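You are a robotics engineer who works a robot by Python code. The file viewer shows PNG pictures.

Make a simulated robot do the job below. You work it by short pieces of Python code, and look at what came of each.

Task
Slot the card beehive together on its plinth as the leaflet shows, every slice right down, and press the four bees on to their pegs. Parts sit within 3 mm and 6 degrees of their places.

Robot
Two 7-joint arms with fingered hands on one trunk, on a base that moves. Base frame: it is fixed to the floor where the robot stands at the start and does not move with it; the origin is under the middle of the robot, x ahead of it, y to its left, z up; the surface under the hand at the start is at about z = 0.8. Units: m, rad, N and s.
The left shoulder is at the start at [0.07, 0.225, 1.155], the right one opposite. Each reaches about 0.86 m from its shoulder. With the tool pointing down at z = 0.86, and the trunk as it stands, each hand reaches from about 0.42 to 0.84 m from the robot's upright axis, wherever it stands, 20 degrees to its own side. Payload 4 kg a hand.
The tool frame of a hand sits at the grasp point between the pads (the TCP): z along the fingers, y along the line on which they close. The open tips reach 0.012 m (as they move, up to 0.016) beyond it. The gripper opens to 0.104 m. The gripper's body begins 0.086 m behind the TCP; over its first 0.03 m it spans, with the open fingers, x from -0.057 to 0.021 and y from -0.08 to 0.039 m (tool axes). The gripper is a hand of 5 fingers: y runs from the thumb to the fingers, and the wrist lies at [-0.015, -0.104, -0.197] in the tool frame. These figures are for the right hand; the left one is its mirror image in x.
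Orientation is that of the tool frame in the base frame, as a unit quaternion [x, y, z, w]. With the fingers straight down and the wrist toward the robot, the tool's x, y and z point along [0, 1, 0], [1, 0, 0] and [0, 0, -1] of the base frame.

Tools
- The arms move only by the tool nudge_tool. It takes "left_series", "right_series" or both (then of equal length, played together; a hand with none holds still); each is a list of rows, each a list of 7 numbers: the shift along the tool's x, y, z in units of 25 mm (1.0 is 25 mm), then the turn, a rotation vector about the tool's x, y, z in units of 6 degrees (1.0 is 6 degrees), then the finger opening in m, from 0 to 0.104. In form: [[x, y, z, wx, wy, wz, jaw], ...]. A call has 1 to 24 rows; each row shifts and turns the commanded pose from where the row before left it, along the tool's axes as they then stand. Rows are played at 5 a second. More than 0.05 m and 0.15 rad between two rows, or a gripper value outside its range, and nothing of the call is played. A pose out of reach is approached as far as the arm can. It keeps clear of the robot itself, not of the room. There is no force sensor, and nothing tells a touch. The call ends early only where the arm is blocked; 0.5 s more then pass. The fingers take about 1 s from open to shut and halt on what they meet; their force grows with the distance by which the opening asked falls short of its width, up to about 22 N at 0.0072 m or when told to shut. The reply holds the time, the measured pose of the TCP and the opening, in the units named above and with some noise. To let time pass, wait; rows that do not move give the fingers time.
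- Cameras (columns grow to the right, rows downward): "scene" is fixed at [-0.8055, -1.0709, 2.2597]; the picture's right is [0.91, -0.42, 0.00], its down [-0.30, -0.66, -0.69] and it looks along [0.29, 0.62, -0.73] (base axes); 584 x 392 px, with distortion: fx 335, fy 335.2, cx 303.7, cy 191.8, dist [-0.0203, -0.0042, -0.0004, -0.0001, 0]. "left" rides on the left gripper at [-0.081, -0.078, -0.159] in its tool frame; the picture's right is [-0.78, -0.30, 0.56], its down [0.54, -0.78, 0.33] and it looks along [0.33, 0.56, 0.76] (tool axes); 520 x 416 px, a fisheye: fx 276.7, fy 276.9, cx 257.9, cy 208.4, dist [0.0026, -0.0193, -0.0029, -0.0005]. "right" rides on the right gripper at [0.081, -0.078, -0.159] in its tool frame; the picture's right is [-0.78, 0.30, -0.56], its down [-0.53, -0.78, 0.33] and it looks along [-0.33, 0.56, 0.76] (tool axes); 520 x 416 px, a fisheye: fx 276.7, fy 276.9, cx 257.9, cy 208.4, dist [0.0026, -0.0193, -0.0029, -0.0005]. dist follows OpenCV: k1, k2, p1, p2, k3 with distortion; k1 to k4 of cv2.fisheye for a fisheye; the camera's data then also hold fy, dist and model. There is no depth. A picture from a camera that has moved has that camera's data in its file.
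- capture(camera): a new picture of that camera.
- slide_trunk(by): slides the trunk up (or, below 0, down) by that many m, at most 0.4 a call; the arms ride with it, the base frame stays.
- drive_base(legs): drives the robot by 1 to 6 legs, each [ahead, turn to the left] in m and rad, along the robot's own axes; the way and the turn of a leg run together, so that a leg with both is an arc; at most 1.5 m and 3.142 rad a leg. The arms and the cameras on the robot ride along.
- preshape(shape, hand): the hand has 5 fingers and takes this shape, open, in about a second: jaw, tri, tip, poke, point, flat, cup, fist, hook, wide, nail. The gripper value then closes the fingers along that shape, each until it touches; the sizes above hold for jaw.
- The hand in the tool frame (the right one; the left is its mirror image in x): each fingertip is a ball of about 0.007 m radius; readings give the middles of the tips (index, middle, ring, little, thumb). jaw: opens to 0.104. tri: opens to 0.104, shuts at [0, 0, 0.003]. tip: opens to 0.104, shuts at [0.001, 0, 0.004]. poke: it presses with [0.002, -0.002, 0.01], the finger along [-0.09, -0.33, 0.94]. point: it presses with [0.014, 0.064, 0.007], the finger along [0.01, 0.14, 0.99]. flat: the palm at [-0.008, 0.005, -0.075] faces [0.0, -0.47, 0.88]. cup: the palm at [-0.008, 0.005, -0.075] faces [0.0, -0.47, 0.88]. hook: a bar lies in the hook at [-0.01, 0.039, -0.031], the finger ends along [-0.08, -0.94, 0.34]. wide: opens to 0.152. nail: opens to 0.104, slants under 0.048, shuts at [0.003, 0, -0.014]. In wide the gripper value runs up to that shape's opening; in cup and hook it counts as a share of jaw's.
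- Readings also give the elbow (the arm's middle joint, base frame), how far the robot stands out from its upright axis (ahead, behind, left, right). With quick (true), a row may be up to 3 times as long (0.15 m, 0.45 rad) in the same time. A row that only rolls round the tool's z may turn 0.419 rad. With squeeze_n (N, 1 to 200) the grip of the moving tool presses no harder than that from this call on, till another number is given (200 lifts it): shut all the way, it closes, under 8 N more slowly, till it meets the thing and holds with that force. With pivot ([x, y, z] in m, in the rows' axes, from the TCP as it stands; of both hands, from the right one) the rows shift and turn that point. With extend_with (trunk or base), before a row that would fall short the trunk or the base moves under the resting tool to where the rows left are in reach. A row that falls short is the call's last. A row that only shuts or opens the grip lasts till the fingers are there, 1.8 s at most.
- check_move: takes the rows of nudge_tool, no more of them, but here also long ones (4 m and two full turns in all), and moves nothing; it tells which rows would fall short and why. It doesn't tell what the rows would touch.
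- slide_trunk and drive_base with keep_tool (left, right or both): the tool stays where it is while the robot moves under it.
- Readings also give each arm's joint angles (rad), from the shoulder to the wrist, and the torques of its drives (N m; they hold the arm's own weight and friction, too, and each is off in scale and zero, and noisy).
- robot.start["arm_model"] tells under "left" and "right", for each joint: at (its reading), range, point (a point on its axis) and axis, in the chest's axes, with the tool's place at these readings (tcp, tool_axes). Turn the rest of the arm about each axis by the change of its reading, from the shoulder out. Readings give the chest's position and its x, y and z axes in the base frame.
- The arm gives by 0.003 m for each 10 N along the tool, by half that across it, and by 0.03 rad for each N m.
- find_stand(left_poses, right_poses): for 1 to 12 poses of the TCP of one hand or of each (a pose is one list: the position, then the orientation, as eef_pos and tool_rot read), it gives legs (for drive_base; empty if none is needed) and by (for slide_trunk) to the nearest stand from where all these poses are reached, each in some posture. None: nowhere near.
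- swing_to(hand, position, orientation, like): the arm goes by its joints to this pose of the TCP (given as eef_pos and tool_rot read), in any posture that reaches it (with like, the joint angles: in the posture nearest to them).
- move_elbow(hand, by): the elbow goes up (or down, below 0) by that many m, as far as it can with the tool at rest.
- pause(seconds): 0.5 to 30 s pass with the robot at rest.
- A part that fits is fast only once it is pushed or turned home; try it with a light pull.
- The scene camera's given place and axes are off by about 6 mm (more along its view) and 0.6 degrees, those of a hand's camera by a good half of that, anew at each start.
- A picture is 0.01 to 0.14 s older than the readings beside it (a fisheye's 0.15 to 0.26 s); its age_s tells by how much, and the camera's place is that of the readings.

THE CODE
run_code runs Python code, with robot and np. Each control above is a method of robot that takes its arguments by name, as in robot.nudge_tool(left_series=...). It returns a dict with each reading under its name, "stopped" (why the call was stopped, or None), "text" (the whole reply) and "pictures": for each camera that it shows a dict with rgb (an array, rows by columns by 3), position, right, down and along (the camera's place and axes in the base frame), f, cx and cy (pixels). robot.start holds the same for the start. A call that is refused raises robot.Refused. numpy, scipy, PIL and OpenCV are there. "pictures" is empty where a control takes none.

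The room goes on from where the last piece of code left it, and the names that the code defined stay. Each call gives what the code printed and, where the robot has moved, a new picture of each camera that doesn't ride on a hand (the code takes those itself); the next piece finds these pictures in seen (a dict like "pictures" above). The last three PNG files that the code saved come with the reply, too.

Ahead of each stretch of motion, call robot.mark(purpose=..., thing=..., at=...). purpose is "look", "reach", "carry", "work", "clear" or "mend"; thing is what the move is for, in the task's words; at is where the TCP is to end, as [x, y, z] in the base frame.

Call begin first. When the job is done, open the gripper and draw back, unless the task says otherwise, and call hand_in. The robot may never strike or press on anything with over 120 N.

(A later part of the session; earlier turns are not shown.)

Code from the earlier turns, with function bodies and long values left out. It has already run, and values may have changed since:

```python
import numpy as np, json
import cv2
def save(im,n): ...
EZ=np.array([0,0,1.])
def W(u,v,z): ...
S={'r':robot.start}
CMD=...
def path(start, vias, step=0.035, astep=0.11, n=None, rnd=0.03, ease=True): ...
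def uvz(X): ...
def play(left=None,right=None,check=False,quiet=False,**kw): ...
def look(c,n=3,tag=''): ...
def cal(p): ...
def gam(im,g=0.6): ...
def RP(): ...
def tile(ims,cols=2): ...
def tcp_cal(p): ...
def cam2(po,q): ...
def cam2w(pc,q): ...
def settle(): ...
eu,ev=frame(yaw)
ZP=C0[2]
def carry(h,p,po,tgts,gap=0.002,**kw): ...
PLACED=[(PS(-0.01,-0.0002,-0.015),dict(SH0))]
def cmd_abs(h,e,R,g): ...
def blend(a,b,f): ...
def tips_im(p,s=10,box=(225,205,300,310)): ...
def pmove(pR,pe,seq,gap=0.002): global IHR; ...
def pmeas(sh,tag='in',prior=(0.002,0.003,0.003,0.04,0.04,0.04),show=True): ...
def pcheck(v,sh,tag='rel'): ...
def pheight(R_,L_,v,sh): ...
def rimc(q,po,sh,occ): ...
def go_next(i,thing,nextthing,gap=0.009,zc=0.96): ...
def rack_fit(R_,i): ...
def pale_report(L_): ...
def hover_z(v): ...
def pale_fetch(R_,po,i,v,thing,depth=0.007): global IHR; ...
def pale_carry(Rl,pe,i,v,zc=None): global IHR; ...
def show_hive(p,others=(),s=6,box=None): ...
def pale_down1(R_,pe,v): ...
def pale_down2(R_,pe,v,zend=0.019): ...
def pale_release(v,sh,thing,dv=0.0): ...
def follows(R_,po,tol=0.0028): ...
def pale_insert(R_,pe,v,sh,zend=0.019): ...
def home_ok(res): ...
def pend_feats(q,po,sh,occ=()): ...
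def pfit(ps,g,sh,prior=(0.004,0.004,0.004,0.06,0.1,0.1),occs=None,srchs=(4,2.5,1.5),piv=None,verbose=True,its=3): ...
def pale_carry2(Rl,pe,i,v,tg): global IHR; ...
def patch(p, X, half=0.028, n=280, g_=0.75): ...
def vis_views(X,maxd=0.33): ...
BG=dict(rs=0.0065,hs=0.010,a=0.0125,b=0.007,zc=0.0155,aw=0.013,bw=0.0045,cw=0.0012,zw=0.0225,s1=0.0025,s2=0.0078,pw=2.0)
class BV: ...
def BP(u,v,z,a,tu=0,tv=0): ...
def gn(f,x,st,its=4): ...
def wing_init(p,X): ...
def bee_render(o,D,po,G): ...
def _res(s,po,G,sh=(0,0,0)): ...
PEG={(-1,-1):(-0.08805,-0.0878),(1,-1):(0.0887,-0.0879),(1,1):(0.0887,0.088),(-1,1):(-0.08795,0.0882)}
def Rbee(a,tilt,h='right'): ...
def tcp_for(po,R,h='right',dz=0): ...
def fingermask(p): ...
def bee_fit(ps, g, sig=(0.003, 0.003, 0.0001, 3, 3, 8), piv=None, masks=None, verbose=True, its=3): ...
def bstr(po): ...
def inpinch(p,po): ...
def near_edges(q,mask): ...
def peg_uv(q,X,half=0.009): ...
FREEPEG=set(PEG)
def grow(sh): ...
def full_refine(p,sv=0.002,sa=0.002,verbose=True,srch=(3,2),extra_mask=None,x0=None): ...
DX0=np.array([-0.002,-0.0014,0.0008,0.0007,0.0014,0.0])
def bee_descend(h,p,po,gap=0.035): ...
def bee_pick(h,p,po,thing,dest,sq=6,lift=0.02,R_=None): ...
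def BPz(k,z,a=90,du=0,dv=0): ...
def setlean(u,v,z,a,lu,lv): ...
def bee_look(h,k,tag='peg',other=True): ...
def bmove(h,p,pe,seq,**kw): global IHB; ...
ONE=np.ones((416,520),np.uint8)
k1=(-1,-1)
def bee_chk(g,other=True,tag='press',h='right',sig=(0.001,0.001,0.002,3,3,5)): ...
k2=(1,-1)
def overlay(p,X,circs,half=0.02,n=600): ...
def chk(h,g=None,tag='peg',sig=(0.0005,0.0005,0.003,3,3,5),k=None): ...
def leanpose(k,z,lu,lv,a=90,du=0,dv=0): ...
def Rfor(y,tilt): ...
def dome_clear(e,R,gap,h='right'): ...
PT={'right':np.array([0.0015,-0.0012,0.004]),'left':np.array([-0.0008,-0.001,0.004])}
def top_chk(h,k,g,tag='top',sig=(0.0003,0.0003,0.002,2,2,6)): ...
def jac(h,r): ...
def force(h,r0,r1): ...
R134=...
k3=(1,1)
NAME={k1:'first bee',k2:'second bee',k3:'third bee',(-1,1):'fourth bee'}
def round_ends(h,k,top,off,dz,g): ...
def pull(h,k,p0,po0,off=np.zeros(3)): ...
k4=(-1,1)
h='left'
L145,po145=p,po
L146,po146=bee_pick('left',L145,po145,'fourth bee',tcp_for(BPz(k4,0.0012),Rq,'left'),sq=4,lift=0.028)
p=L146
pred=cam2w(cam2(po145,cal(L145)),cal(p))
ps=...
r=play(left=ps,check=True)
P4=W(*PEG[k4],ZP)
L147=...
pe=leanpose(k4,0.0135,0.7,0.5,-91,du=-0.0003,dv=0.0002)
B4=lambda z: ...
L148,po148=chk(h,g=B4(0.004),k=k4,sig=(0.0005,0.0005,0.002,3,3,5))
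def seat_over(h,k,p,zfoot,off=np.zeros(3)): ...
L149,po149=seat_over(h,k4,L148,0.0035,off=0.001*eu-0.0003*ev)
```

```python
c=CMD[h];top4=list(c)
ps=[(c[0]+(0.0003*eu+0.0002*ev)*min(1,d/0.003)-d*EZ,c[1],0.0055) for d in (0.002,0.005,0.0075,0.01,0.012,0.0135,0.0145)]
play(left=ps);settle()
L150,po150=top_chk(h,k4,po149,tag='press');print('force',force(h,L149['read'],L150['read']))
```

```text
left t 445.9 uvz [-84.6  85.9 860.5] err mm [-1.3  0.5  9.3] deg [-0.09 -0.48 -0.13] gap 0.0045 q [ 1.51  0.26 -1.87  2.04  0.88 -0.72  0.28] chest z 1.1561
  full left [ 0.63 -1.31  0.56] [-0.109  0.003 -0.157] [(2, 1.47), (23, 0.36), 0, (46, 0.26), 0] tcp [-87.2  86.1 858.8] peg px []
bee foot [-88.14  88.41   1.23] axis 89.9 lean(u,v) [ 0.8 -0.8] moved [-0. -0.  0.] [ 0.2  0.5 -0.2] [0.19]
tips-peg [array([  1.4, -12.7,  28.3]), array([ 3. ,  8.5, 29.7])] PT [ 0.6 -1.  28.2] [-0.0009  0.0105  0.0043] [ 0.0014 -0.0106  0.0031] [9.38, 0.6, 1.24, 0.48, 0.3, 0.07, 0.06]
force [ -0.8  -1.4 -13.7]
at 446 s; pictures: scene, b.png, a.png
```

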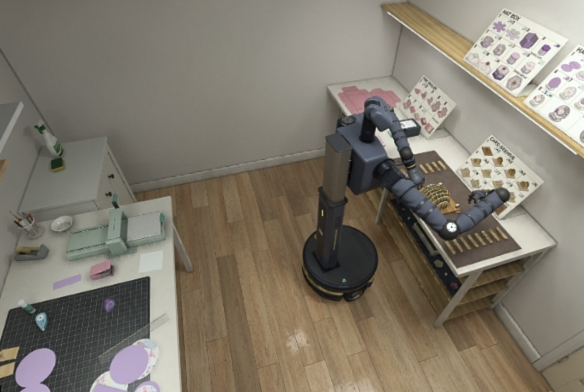

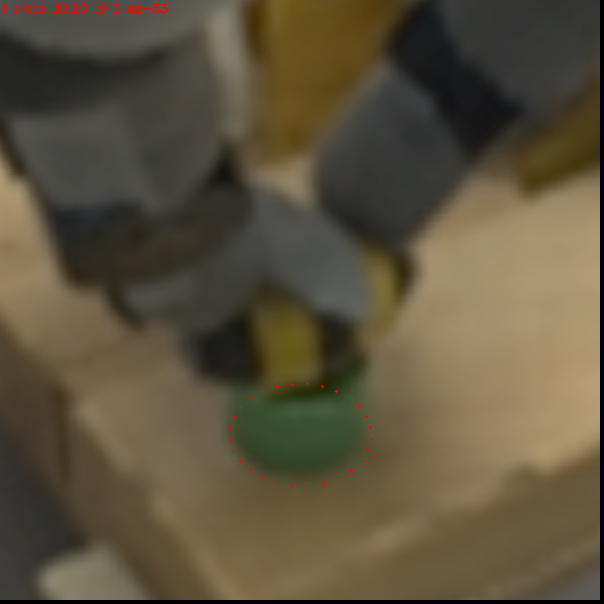

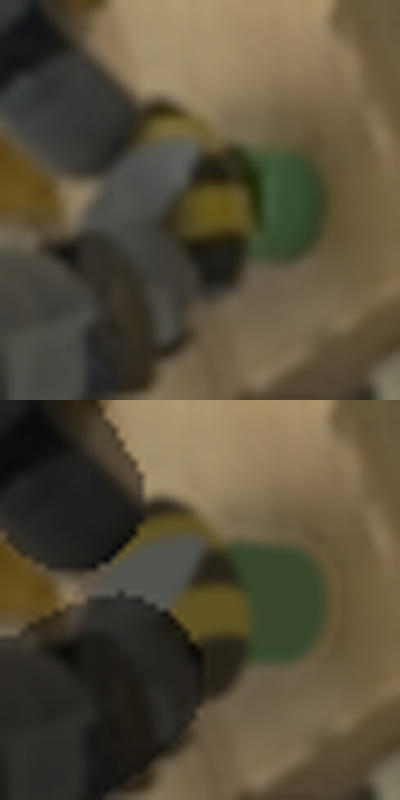

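```python
c=CMD[h]
r=play(left=[(c[0]-d*EZ-0.0006*eu*d/0.003,c[1],0.0055) for d in (0.0015,0.003,0.003)]);print('force',force(h,L149['read'],r))
# grasp level: pinch mid (readings + known 1 mm bias of the left tips) on the body centre
e,R=tcp_cal(L149);cB=po149[0]+po149[1][:,2]*BG['zc'];mid=np.array([-0.0012,-0.0013,0.0037]);d=cB-(e+R@mid);print(d@RP()*1e3)
off=d-d[2]*EZ+0.0006*eu-0.0008*ev
L151,po151=round_ends(h,k4,top4,off,-d[2]-0.0002,po150)
save(tile([tips_im(L151,7,(220,200,310,315)),tips_im(L145,7,(220,200,310,315))]),'c.png')
```

```text
left t 447.5 uvz [-85.3  85.2 858.6] err mm [-1.5 -0.2 10.4] deg [-0.31 -0.6  -0.29] gap 0.0077 q [ 1.51  0.26 -1.87  2.04  0.87 -0.72  0.28] chest z 1.1561
force [ -2.1  -2.9 -20.2]
[ -0.24210083   0.55024298 -17.77610669]
left t 449.6 uvz [-84.8  84.5 850. ] err mm [-1.7 -0.5  1.8] deg [ 0.26 -0.05  0.02] gap 0.0303 q [ 1.49  0.26 -1.88  2.03  0.87 -0.72  0.27] chest z 1.1562
  full left [ 0.22  0.31 -1.66] [-0.004 -0.04  -0.056] [(2, 1.59), (14, 0.26), 0, (30, 0.3), 0] tcp [-87.6  86.4 849.1] peg px []
pred foot [-86.79  87.17   1.25] axis -90.2 lean(u,v) [ 0.  -0.1]
bee foot [-88.13  88.61   2.02] axis 88.8 lean(u,v) [1.  0.6] moved [0.1 0.6 0.8] [-1.4  0.2 -1. ] [0.19]
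in pinch [-1.5 -1.   0.4] [-0.0002, 0.0222, 0.0049] [0.0002, -0.0228, 0.0026] 0.0297 [13.69, 0.89, 6.68, 1.21, -0.52, 0.82, -0.01]
at 450 s; pictures: scene, b.png, a.png, c.png
```

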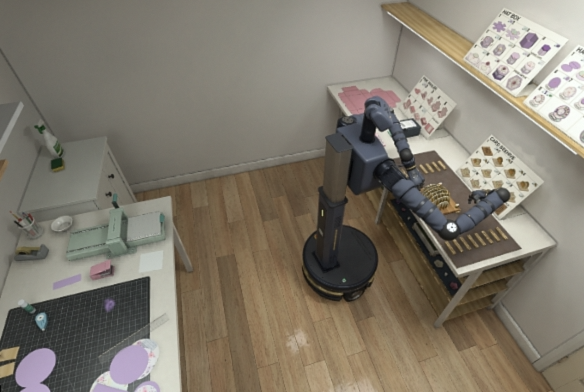

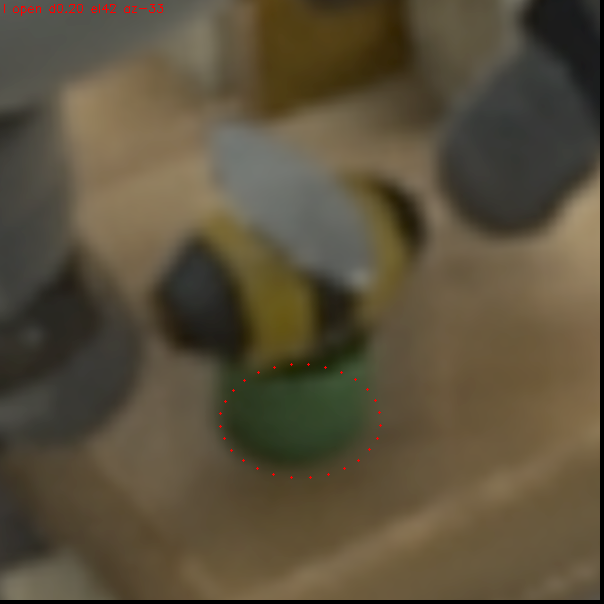

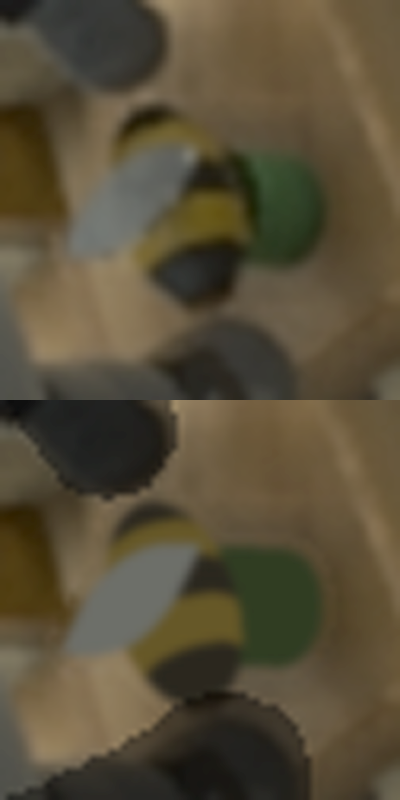

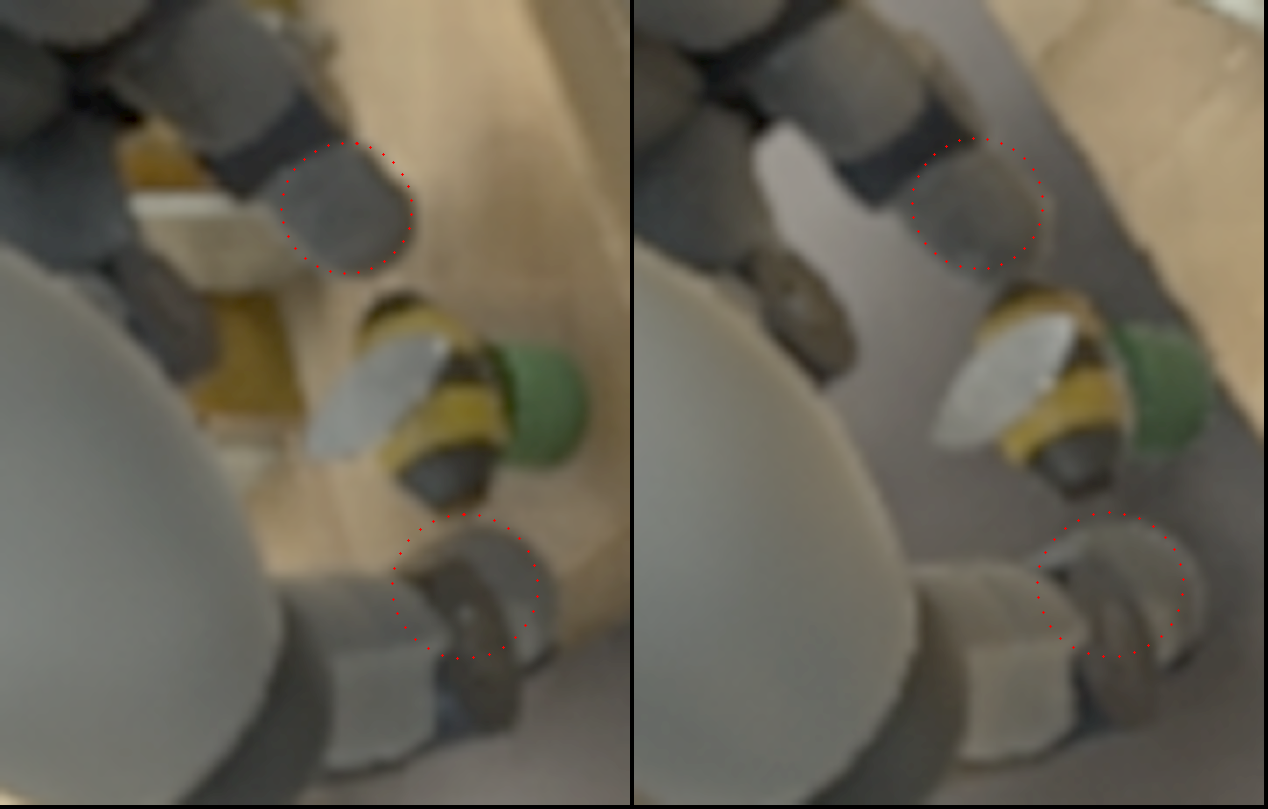

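```python
c=CMD[h];play(left=[(c[0]-0.0008*EZ+0.0009*ev-0.0003*eu,c[1],0.028)],quiet=True)
L152,po152=pull(h,k4,L151,po151,off=-0.0004*eu)
```

```text
[-0.0001, 0.0173, 0.0032] [-0.0003, -0.0191, 0.0027] 0.0197
  full left [ 0.58  1.08 -1.85] [-0.053 -0.033 -0.072] [(2, 1.24), (14, 0.35), 0, (30, 0.33), 0] tcp [-88.3  88.  848.4] peg px []
bee foot [-88.21  88.49   2.59] axis 88.6 lean(u,v) [1.5 1.5] moved [0.1 0.1 0.6] [-1.   0.5 -0.2] [0.2]
in pinch [-0.2  1.   0.1]
left t 452.9 uvz [-86.4  86.9 851. ] err mm [-2.5  1.1  0.1] deg [ 0.18  0.07 -0.22] gap 0.0218 q [ 1.49  0.27 -1.88  2.04  0.87 -0.72  0.27] chest z 1.1562
  full left [ 0.25 -0.24  0.62] [-0.049 -0.016 -0.062] [(2, 1.63), (14, 0.33), 0, (30, 0.29), 0] tcp [-88.2  87.6 850.7] peg px []
pred foot [-87.42  88.36   2.82] axis -90.2 lean(u,v) [ 0.  -0.3]
bee foot [-88.2   88.5    2.28] axis 89.2 lean(u,v) [1.1 1. ] moved [-0.1 -0.1 -0.3] [ 0.6 -0.3  0.5] [0.17]
in pinch [-1.1  0.7  2.6] [-0.0001, 0.0173, 0.0032] [-0.0003, -0.0191, 0.0027] 0.0205 [14.16, 0.39, 7.25, 1.12, -0.64, 0.95, -0.02]
at 453 s; pictures: scene, b.png, a.png, c.png
```

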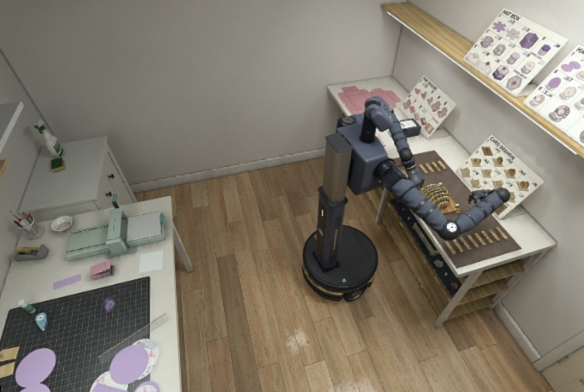

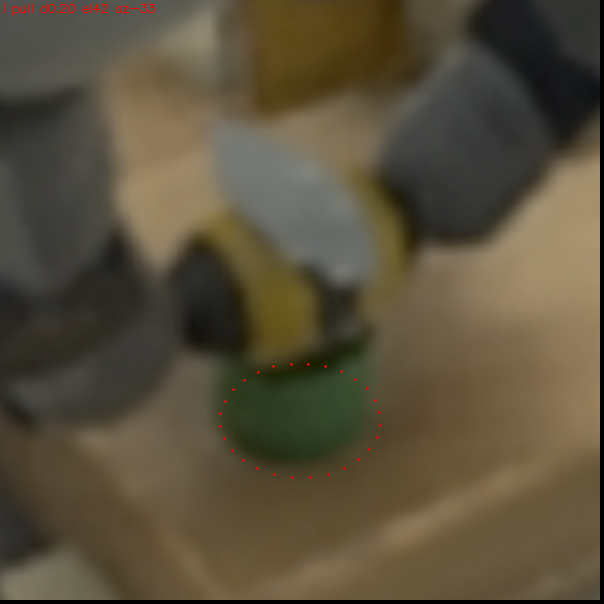

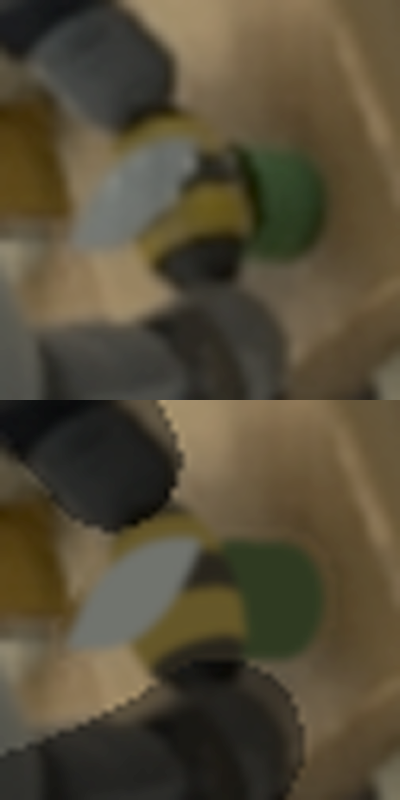

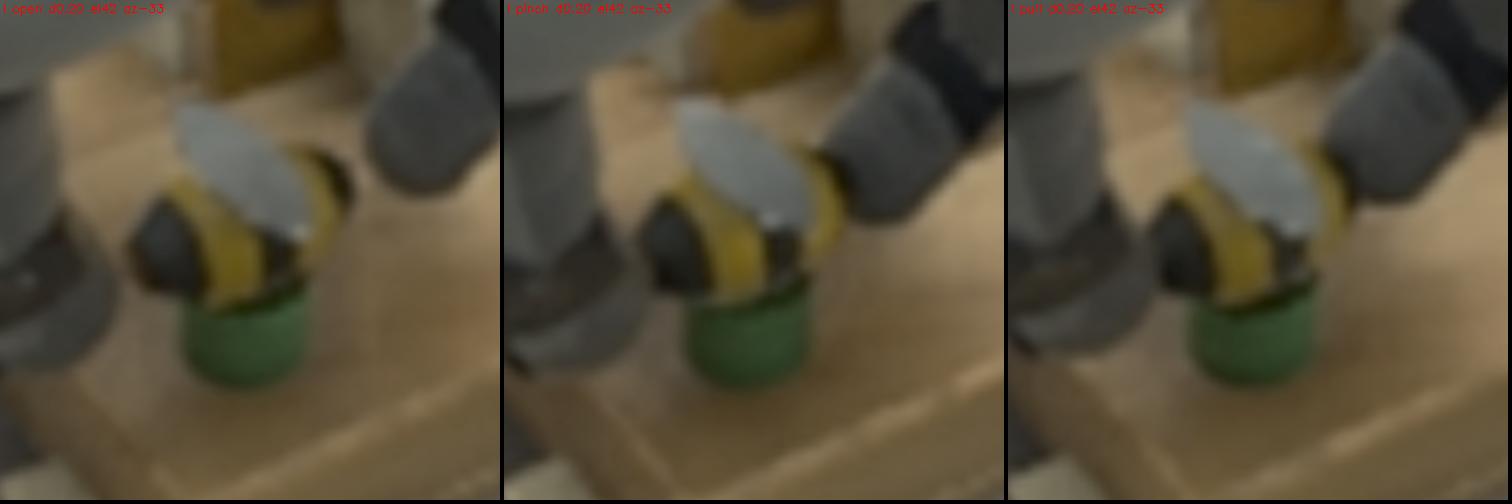

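```python
c=CMD[h];Rr=Rbee(-62,8,'left');tr=cmd_abs('left',W(-0.045,0.2,0.935),Rr,0.05)
pl=path((c[0],c[1],0.035),[(c[0]+0.035*EZ-0.002*eu+0.002*ev,c[1],0.037),tr],rnd=0.015,step=0.03)
print([(uvz(x[0])*1e3).round(0).tolist() for x in pl],[dome_clear(x[0],x[1],x[2],'left').min() for x in pl])
r=play(left=pl,check=True)
if 'every row is in reach' in r['text']:
    robot.mark(purpose='clear',thing='fourth bee',at=tr[0].tolist())
    play(left=[(c[0],c[1],0.035)]+pl,squeeze_n=6);settle()
    LF=look('left',10,'final');full_refine(LF,x0=np.zeros(6));RF=look('right',10,'final');full_refine(RF,x0=DX0)
    save(cv2.resize(gam(np.hstack([LF['rgb'],RF['rgb']]).astype(np.uint8),0.8),None,fx=1.6,fy=1.6,interpolation=cv2.INTER_CUBIC),'a.png')
    ims=[]
    for q in (LF,RF):
        for k in (k1,k2,k3,k4):
            P=W(*PEG[k],ZP);ims.append(overlay(q,P+0.014*EZ,[(P,0.007,(255,0,0))],half=0.025,n=380))
    save(tile(ims,4),'b.png')
```

```text
[[-84.0, 87.0, 861.0], [-85.0, 90.0, 881.0], [-78.0, 108.0, 895.0], [-69.0, 132.0, 905.0], [-60.0, 155.0, 915.0], [-51.0, 178.0, 926.0], [-46.0, 193.0, 932.0], [-43.0, 199.0, 935.0]] [np.float64(17.0), np.float64(25.0), np.float64(36.0), np.float64(50.0), np.float64(66.0), np.float64(86.0), np.float64(100.0), np.float64(106.0)]
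every row is in reach
left fingertips at the last pose, as now bent (base frame): [[0.434, -0.023, 0.932], [0.427, -0.003, 0.987], [0.441, 0.005, 0.997], [0.45, 0.009, 1.005], [0.422, 0.011, 0.933]]
left t 456.4 uvz [-46.  200.8 936.8] err mm [-2.4  2.2  1.8] deg [ 0.5   0.16 -0.22] gap 0.0491 q [ 1.7   0.58 -1.77  2.15  1.18 -0.86  0.46] chest z 1.152
  full left [ 1.77 -0.36 -0.69] [-0.129 -0.062 -0.13 ] [(1, 0.4), (19, 0.54), (153, 0.25), (396, 0.19), 0] tcp [-47.  199.3 937.4] peg px []
  full right [-0.82  0.76  0.16] [ 0.212  0.02  -0.122] [(12, 0.87), (12, 0.24), (212, 0.14), (397, 0.23), 0] tcp [  70.4 -188.5  952.5] peg px []
at 457 s; pictures: scene, a.png, b.png
```

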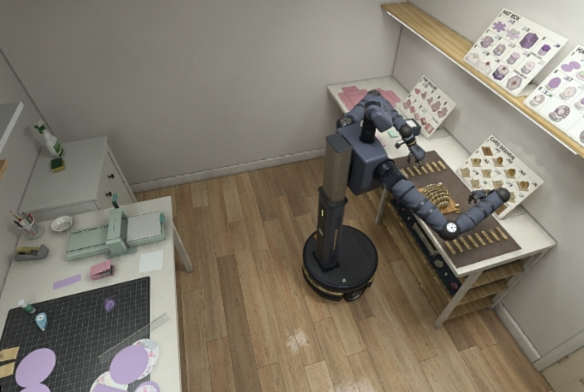

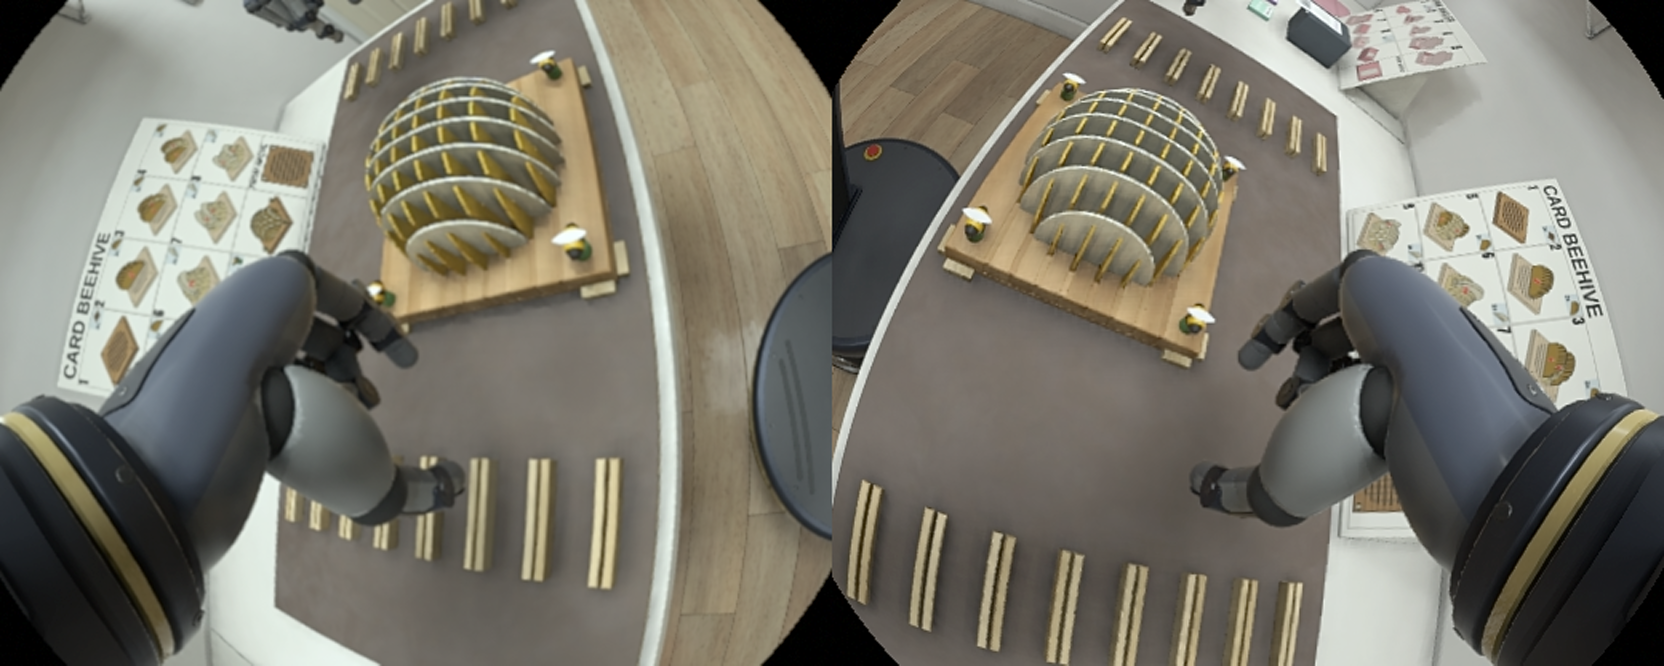

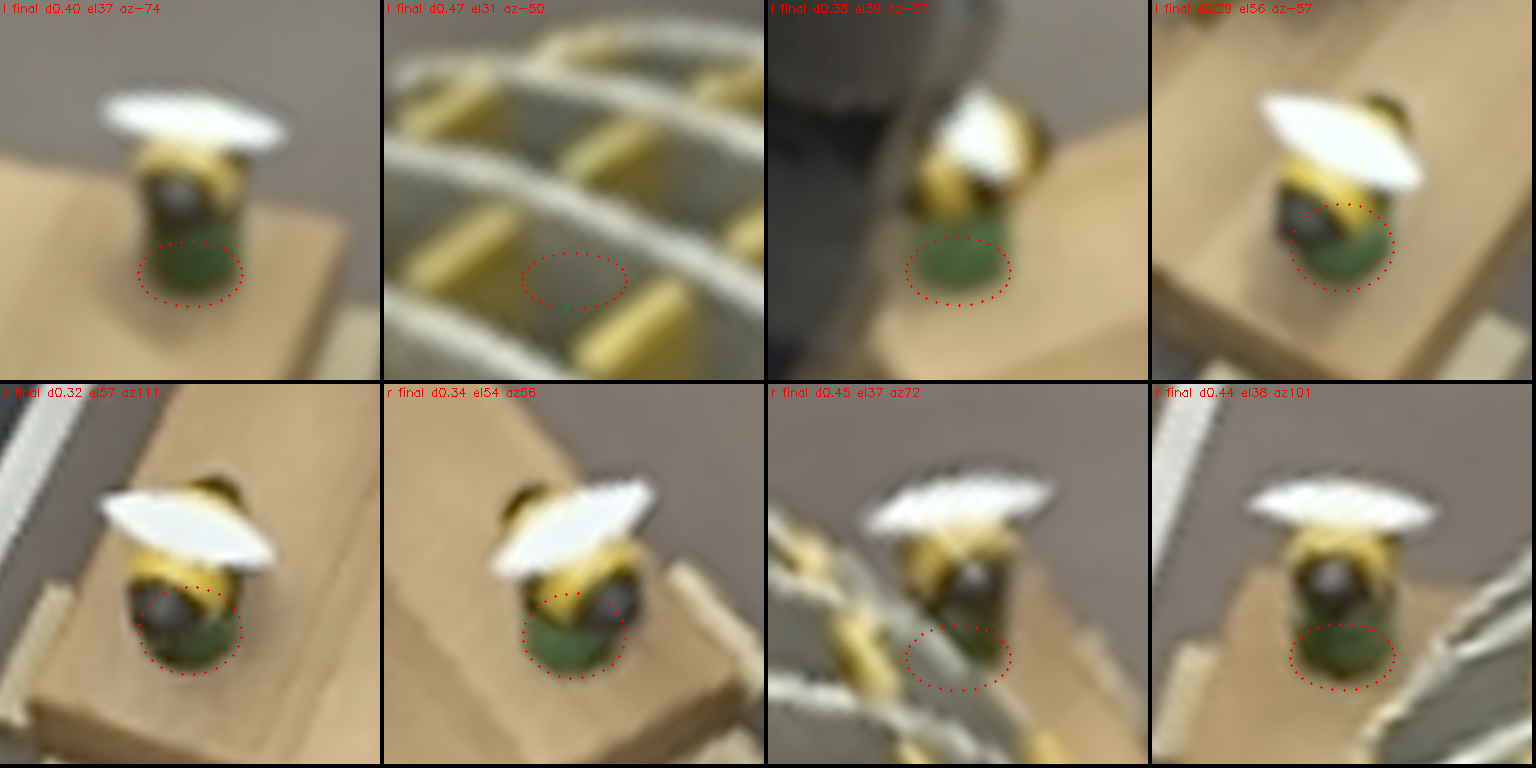

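```python
for k,vs,ms in ((k1,[LF,RF],None),(k2,[RF,R134],None),(k3,[LF,RF],None),(k4,[LF,RF],None)):
    print(k,np.array(PEG[k])*1e3,end=' ');bee_fit(vs,BPz(k,0.0013),sig=(0.001,0.001,0.002,2,2,6),masks=[ONE]*len(vs))
for po,sh in PLACED: print(sh['kind'],(uvz(po[0])*1e3-[0,0,ZP*1e3]).round(1),np.degrees(po[1][:,2]@RP())[:2].round(1))
```

```text
(-1, -1) [-88.05 -87.8 ] bee foot [-88.3  -88.03   2.03] axis 89.7 lean(u,v) [0. 0.] moved [-0.2 -0.2  0.7] [-0.   0.  -0.3] [0.2, 0.34]
(1, -1) [ 88.7 -87.9] bee foot [ 87.56 -87.7    1.36] axis 91.2 lean(u,v) [0.7 0.1] moved [-0.9  0.2  0.1] [-0.1  0.7  1.2] [0.43, 0.4]
(1, 1) [88.7 88. ] bee foot [87.6  87.35  2.68] axis 87.4 lean(u,v) [-0.4  0.2] moved [-1.2 -0.6  1.4] [-0.2 -0.4 -2.6] [0.48, 0.4]
(-1, 1) [-87.95  88.2 ] bee foot [-87.65  87.66   2.3 ] axis 91.2 lean(u,v) [-0.8  1.3] moved [ 0.1 -0.2  1. ] [-1.3 -0.8  1.2] [0.28, 0.29]
Y [-10.   0. -15.] [0. 0.]
Y [ 10.  -0. -15.] [0. 0.]
Y [ 30.  -0. -15.] [0. 0.]
Y [-30.   0. -15.] [0. 0.]
Y [ 50.   0. -15.] [0. 0.]
Y [-50.  -0. -15.] [0. 0.]
Y [-70.  -0. -15.] [0. 0.]
Y [ 70.   0. -15.] [0. 0.]
P [-0. 10.  0.] [0. 0.]
P [  0. -10.   0.] [0. 0.]
P [-0. 30.  0.] [0. 0.]
P [  0. -30.   0.] [0. 0.]
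P [-0. 50.  0.] [0. 0.]
P [  0. -50.   0.] [0. 0.]
P [ 0. 70.  0.] [0. 0.]
P [ -0. -70.   0.] [0. 0.]
at 457 s; pictures: none, as the robot has not moved
```

```python
for q in (LF,RF):
    print(q['cam']);o=[]
    for po,sh in PLACED:
        s_,r,sz,sv=rimc(cal(q),po,sh,[x for x in PLACED if x[0] is not po]);k=np.abs(sz)>0.25
        o.append((sh['kind'],int(round(uvz(po[0])[0 if sh['kind']=='Y' else 1]*1e3)),int(k.sum()),float(np.median((-r/sz)[k]).round(1)) if k.sum() else None))
    print(o)
save(tile([show_hive(LF,s=6),show_hive(RF,s=6)]),'a.png')
sc=robot.capture(camera='scene')['pictures']['scene']['rgb'];s0=robot.start['pictures']['scene']['rgb']
save(tile([cv2.resize(np.asarray(x)[60:300,320:570].astype(np.uint8),None,fx=3,fy=3,interpolation=cv2.INTER_CUBIC) for x in (s0,sc)]),'b.png')
print(S['r']['left_finger_gap'],S['r']['right_finger_gap'])
```

```text
left
[('Y', -10, 25, 0.3), ('Y', 10, 18, 0.7), ('Y', 30, 20, 0.6), ('Y', -30, 31, 0.1), ('Y', 50, 14, -0.3), ('Y', -50, 23, -0.4), ('Y', -70, 11, -1.5), ('Y', 70, 1, -2.0), ('P', 10, 62, 0.7), ('P', -10, 61, 0.7), ('P', 30, 58, 1.1), ('P', -30, 44, 1.1), ('P', 50, 49, 0.6), ('P', -50, 35, 0.2), ('P', 70, 33, 0.7), ('P', -70, 0, None)]
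right
[('Y', -10, 0, None), ('Y', 10, 0, None), ('Y', 30, 6, 0.9), ('Y', -30, 0, None), ('Y', 50, 12, 0.3), ('Y', -50, 0, None), ('Y', -70, 1, -2.5), ('Y', 70, 5, -0.5), ('P', 10, 66, 1.1), ('P', -10, 68, 1.2), ('P', 30, 50, 1.1), ('P', -30, 65, 0.9), ('P', 50, 46, -0.4), ('P', -50, 59, 0.7), ('P', 70, 0, None), ('P', -70, 43, 1.2)]
0.0491 0.0484
at 457 s; pictures: a.png, b.png
```

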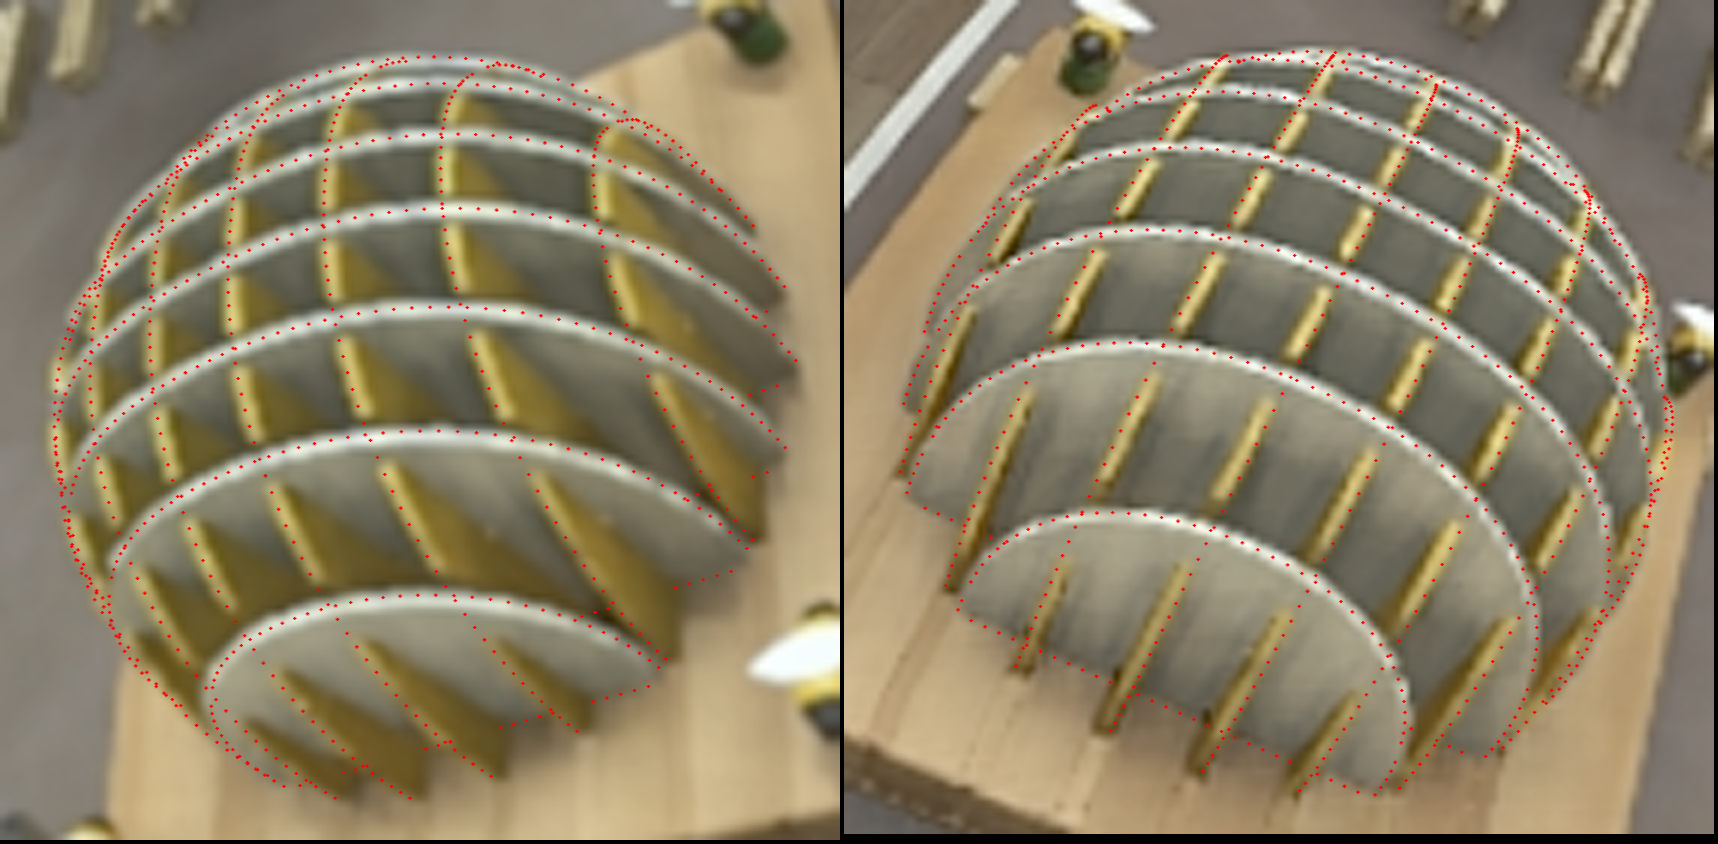

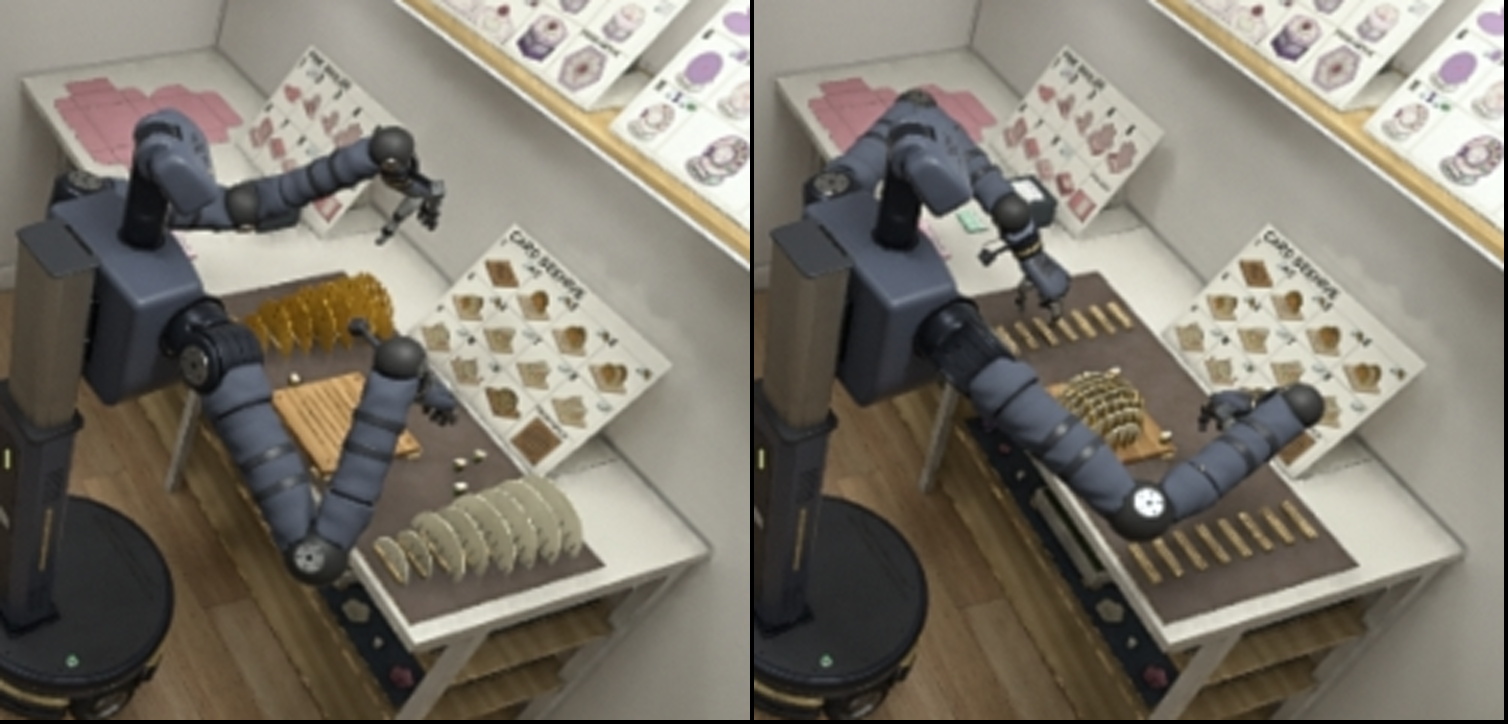

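Request:
hand_in()

```text
Handed in.
```

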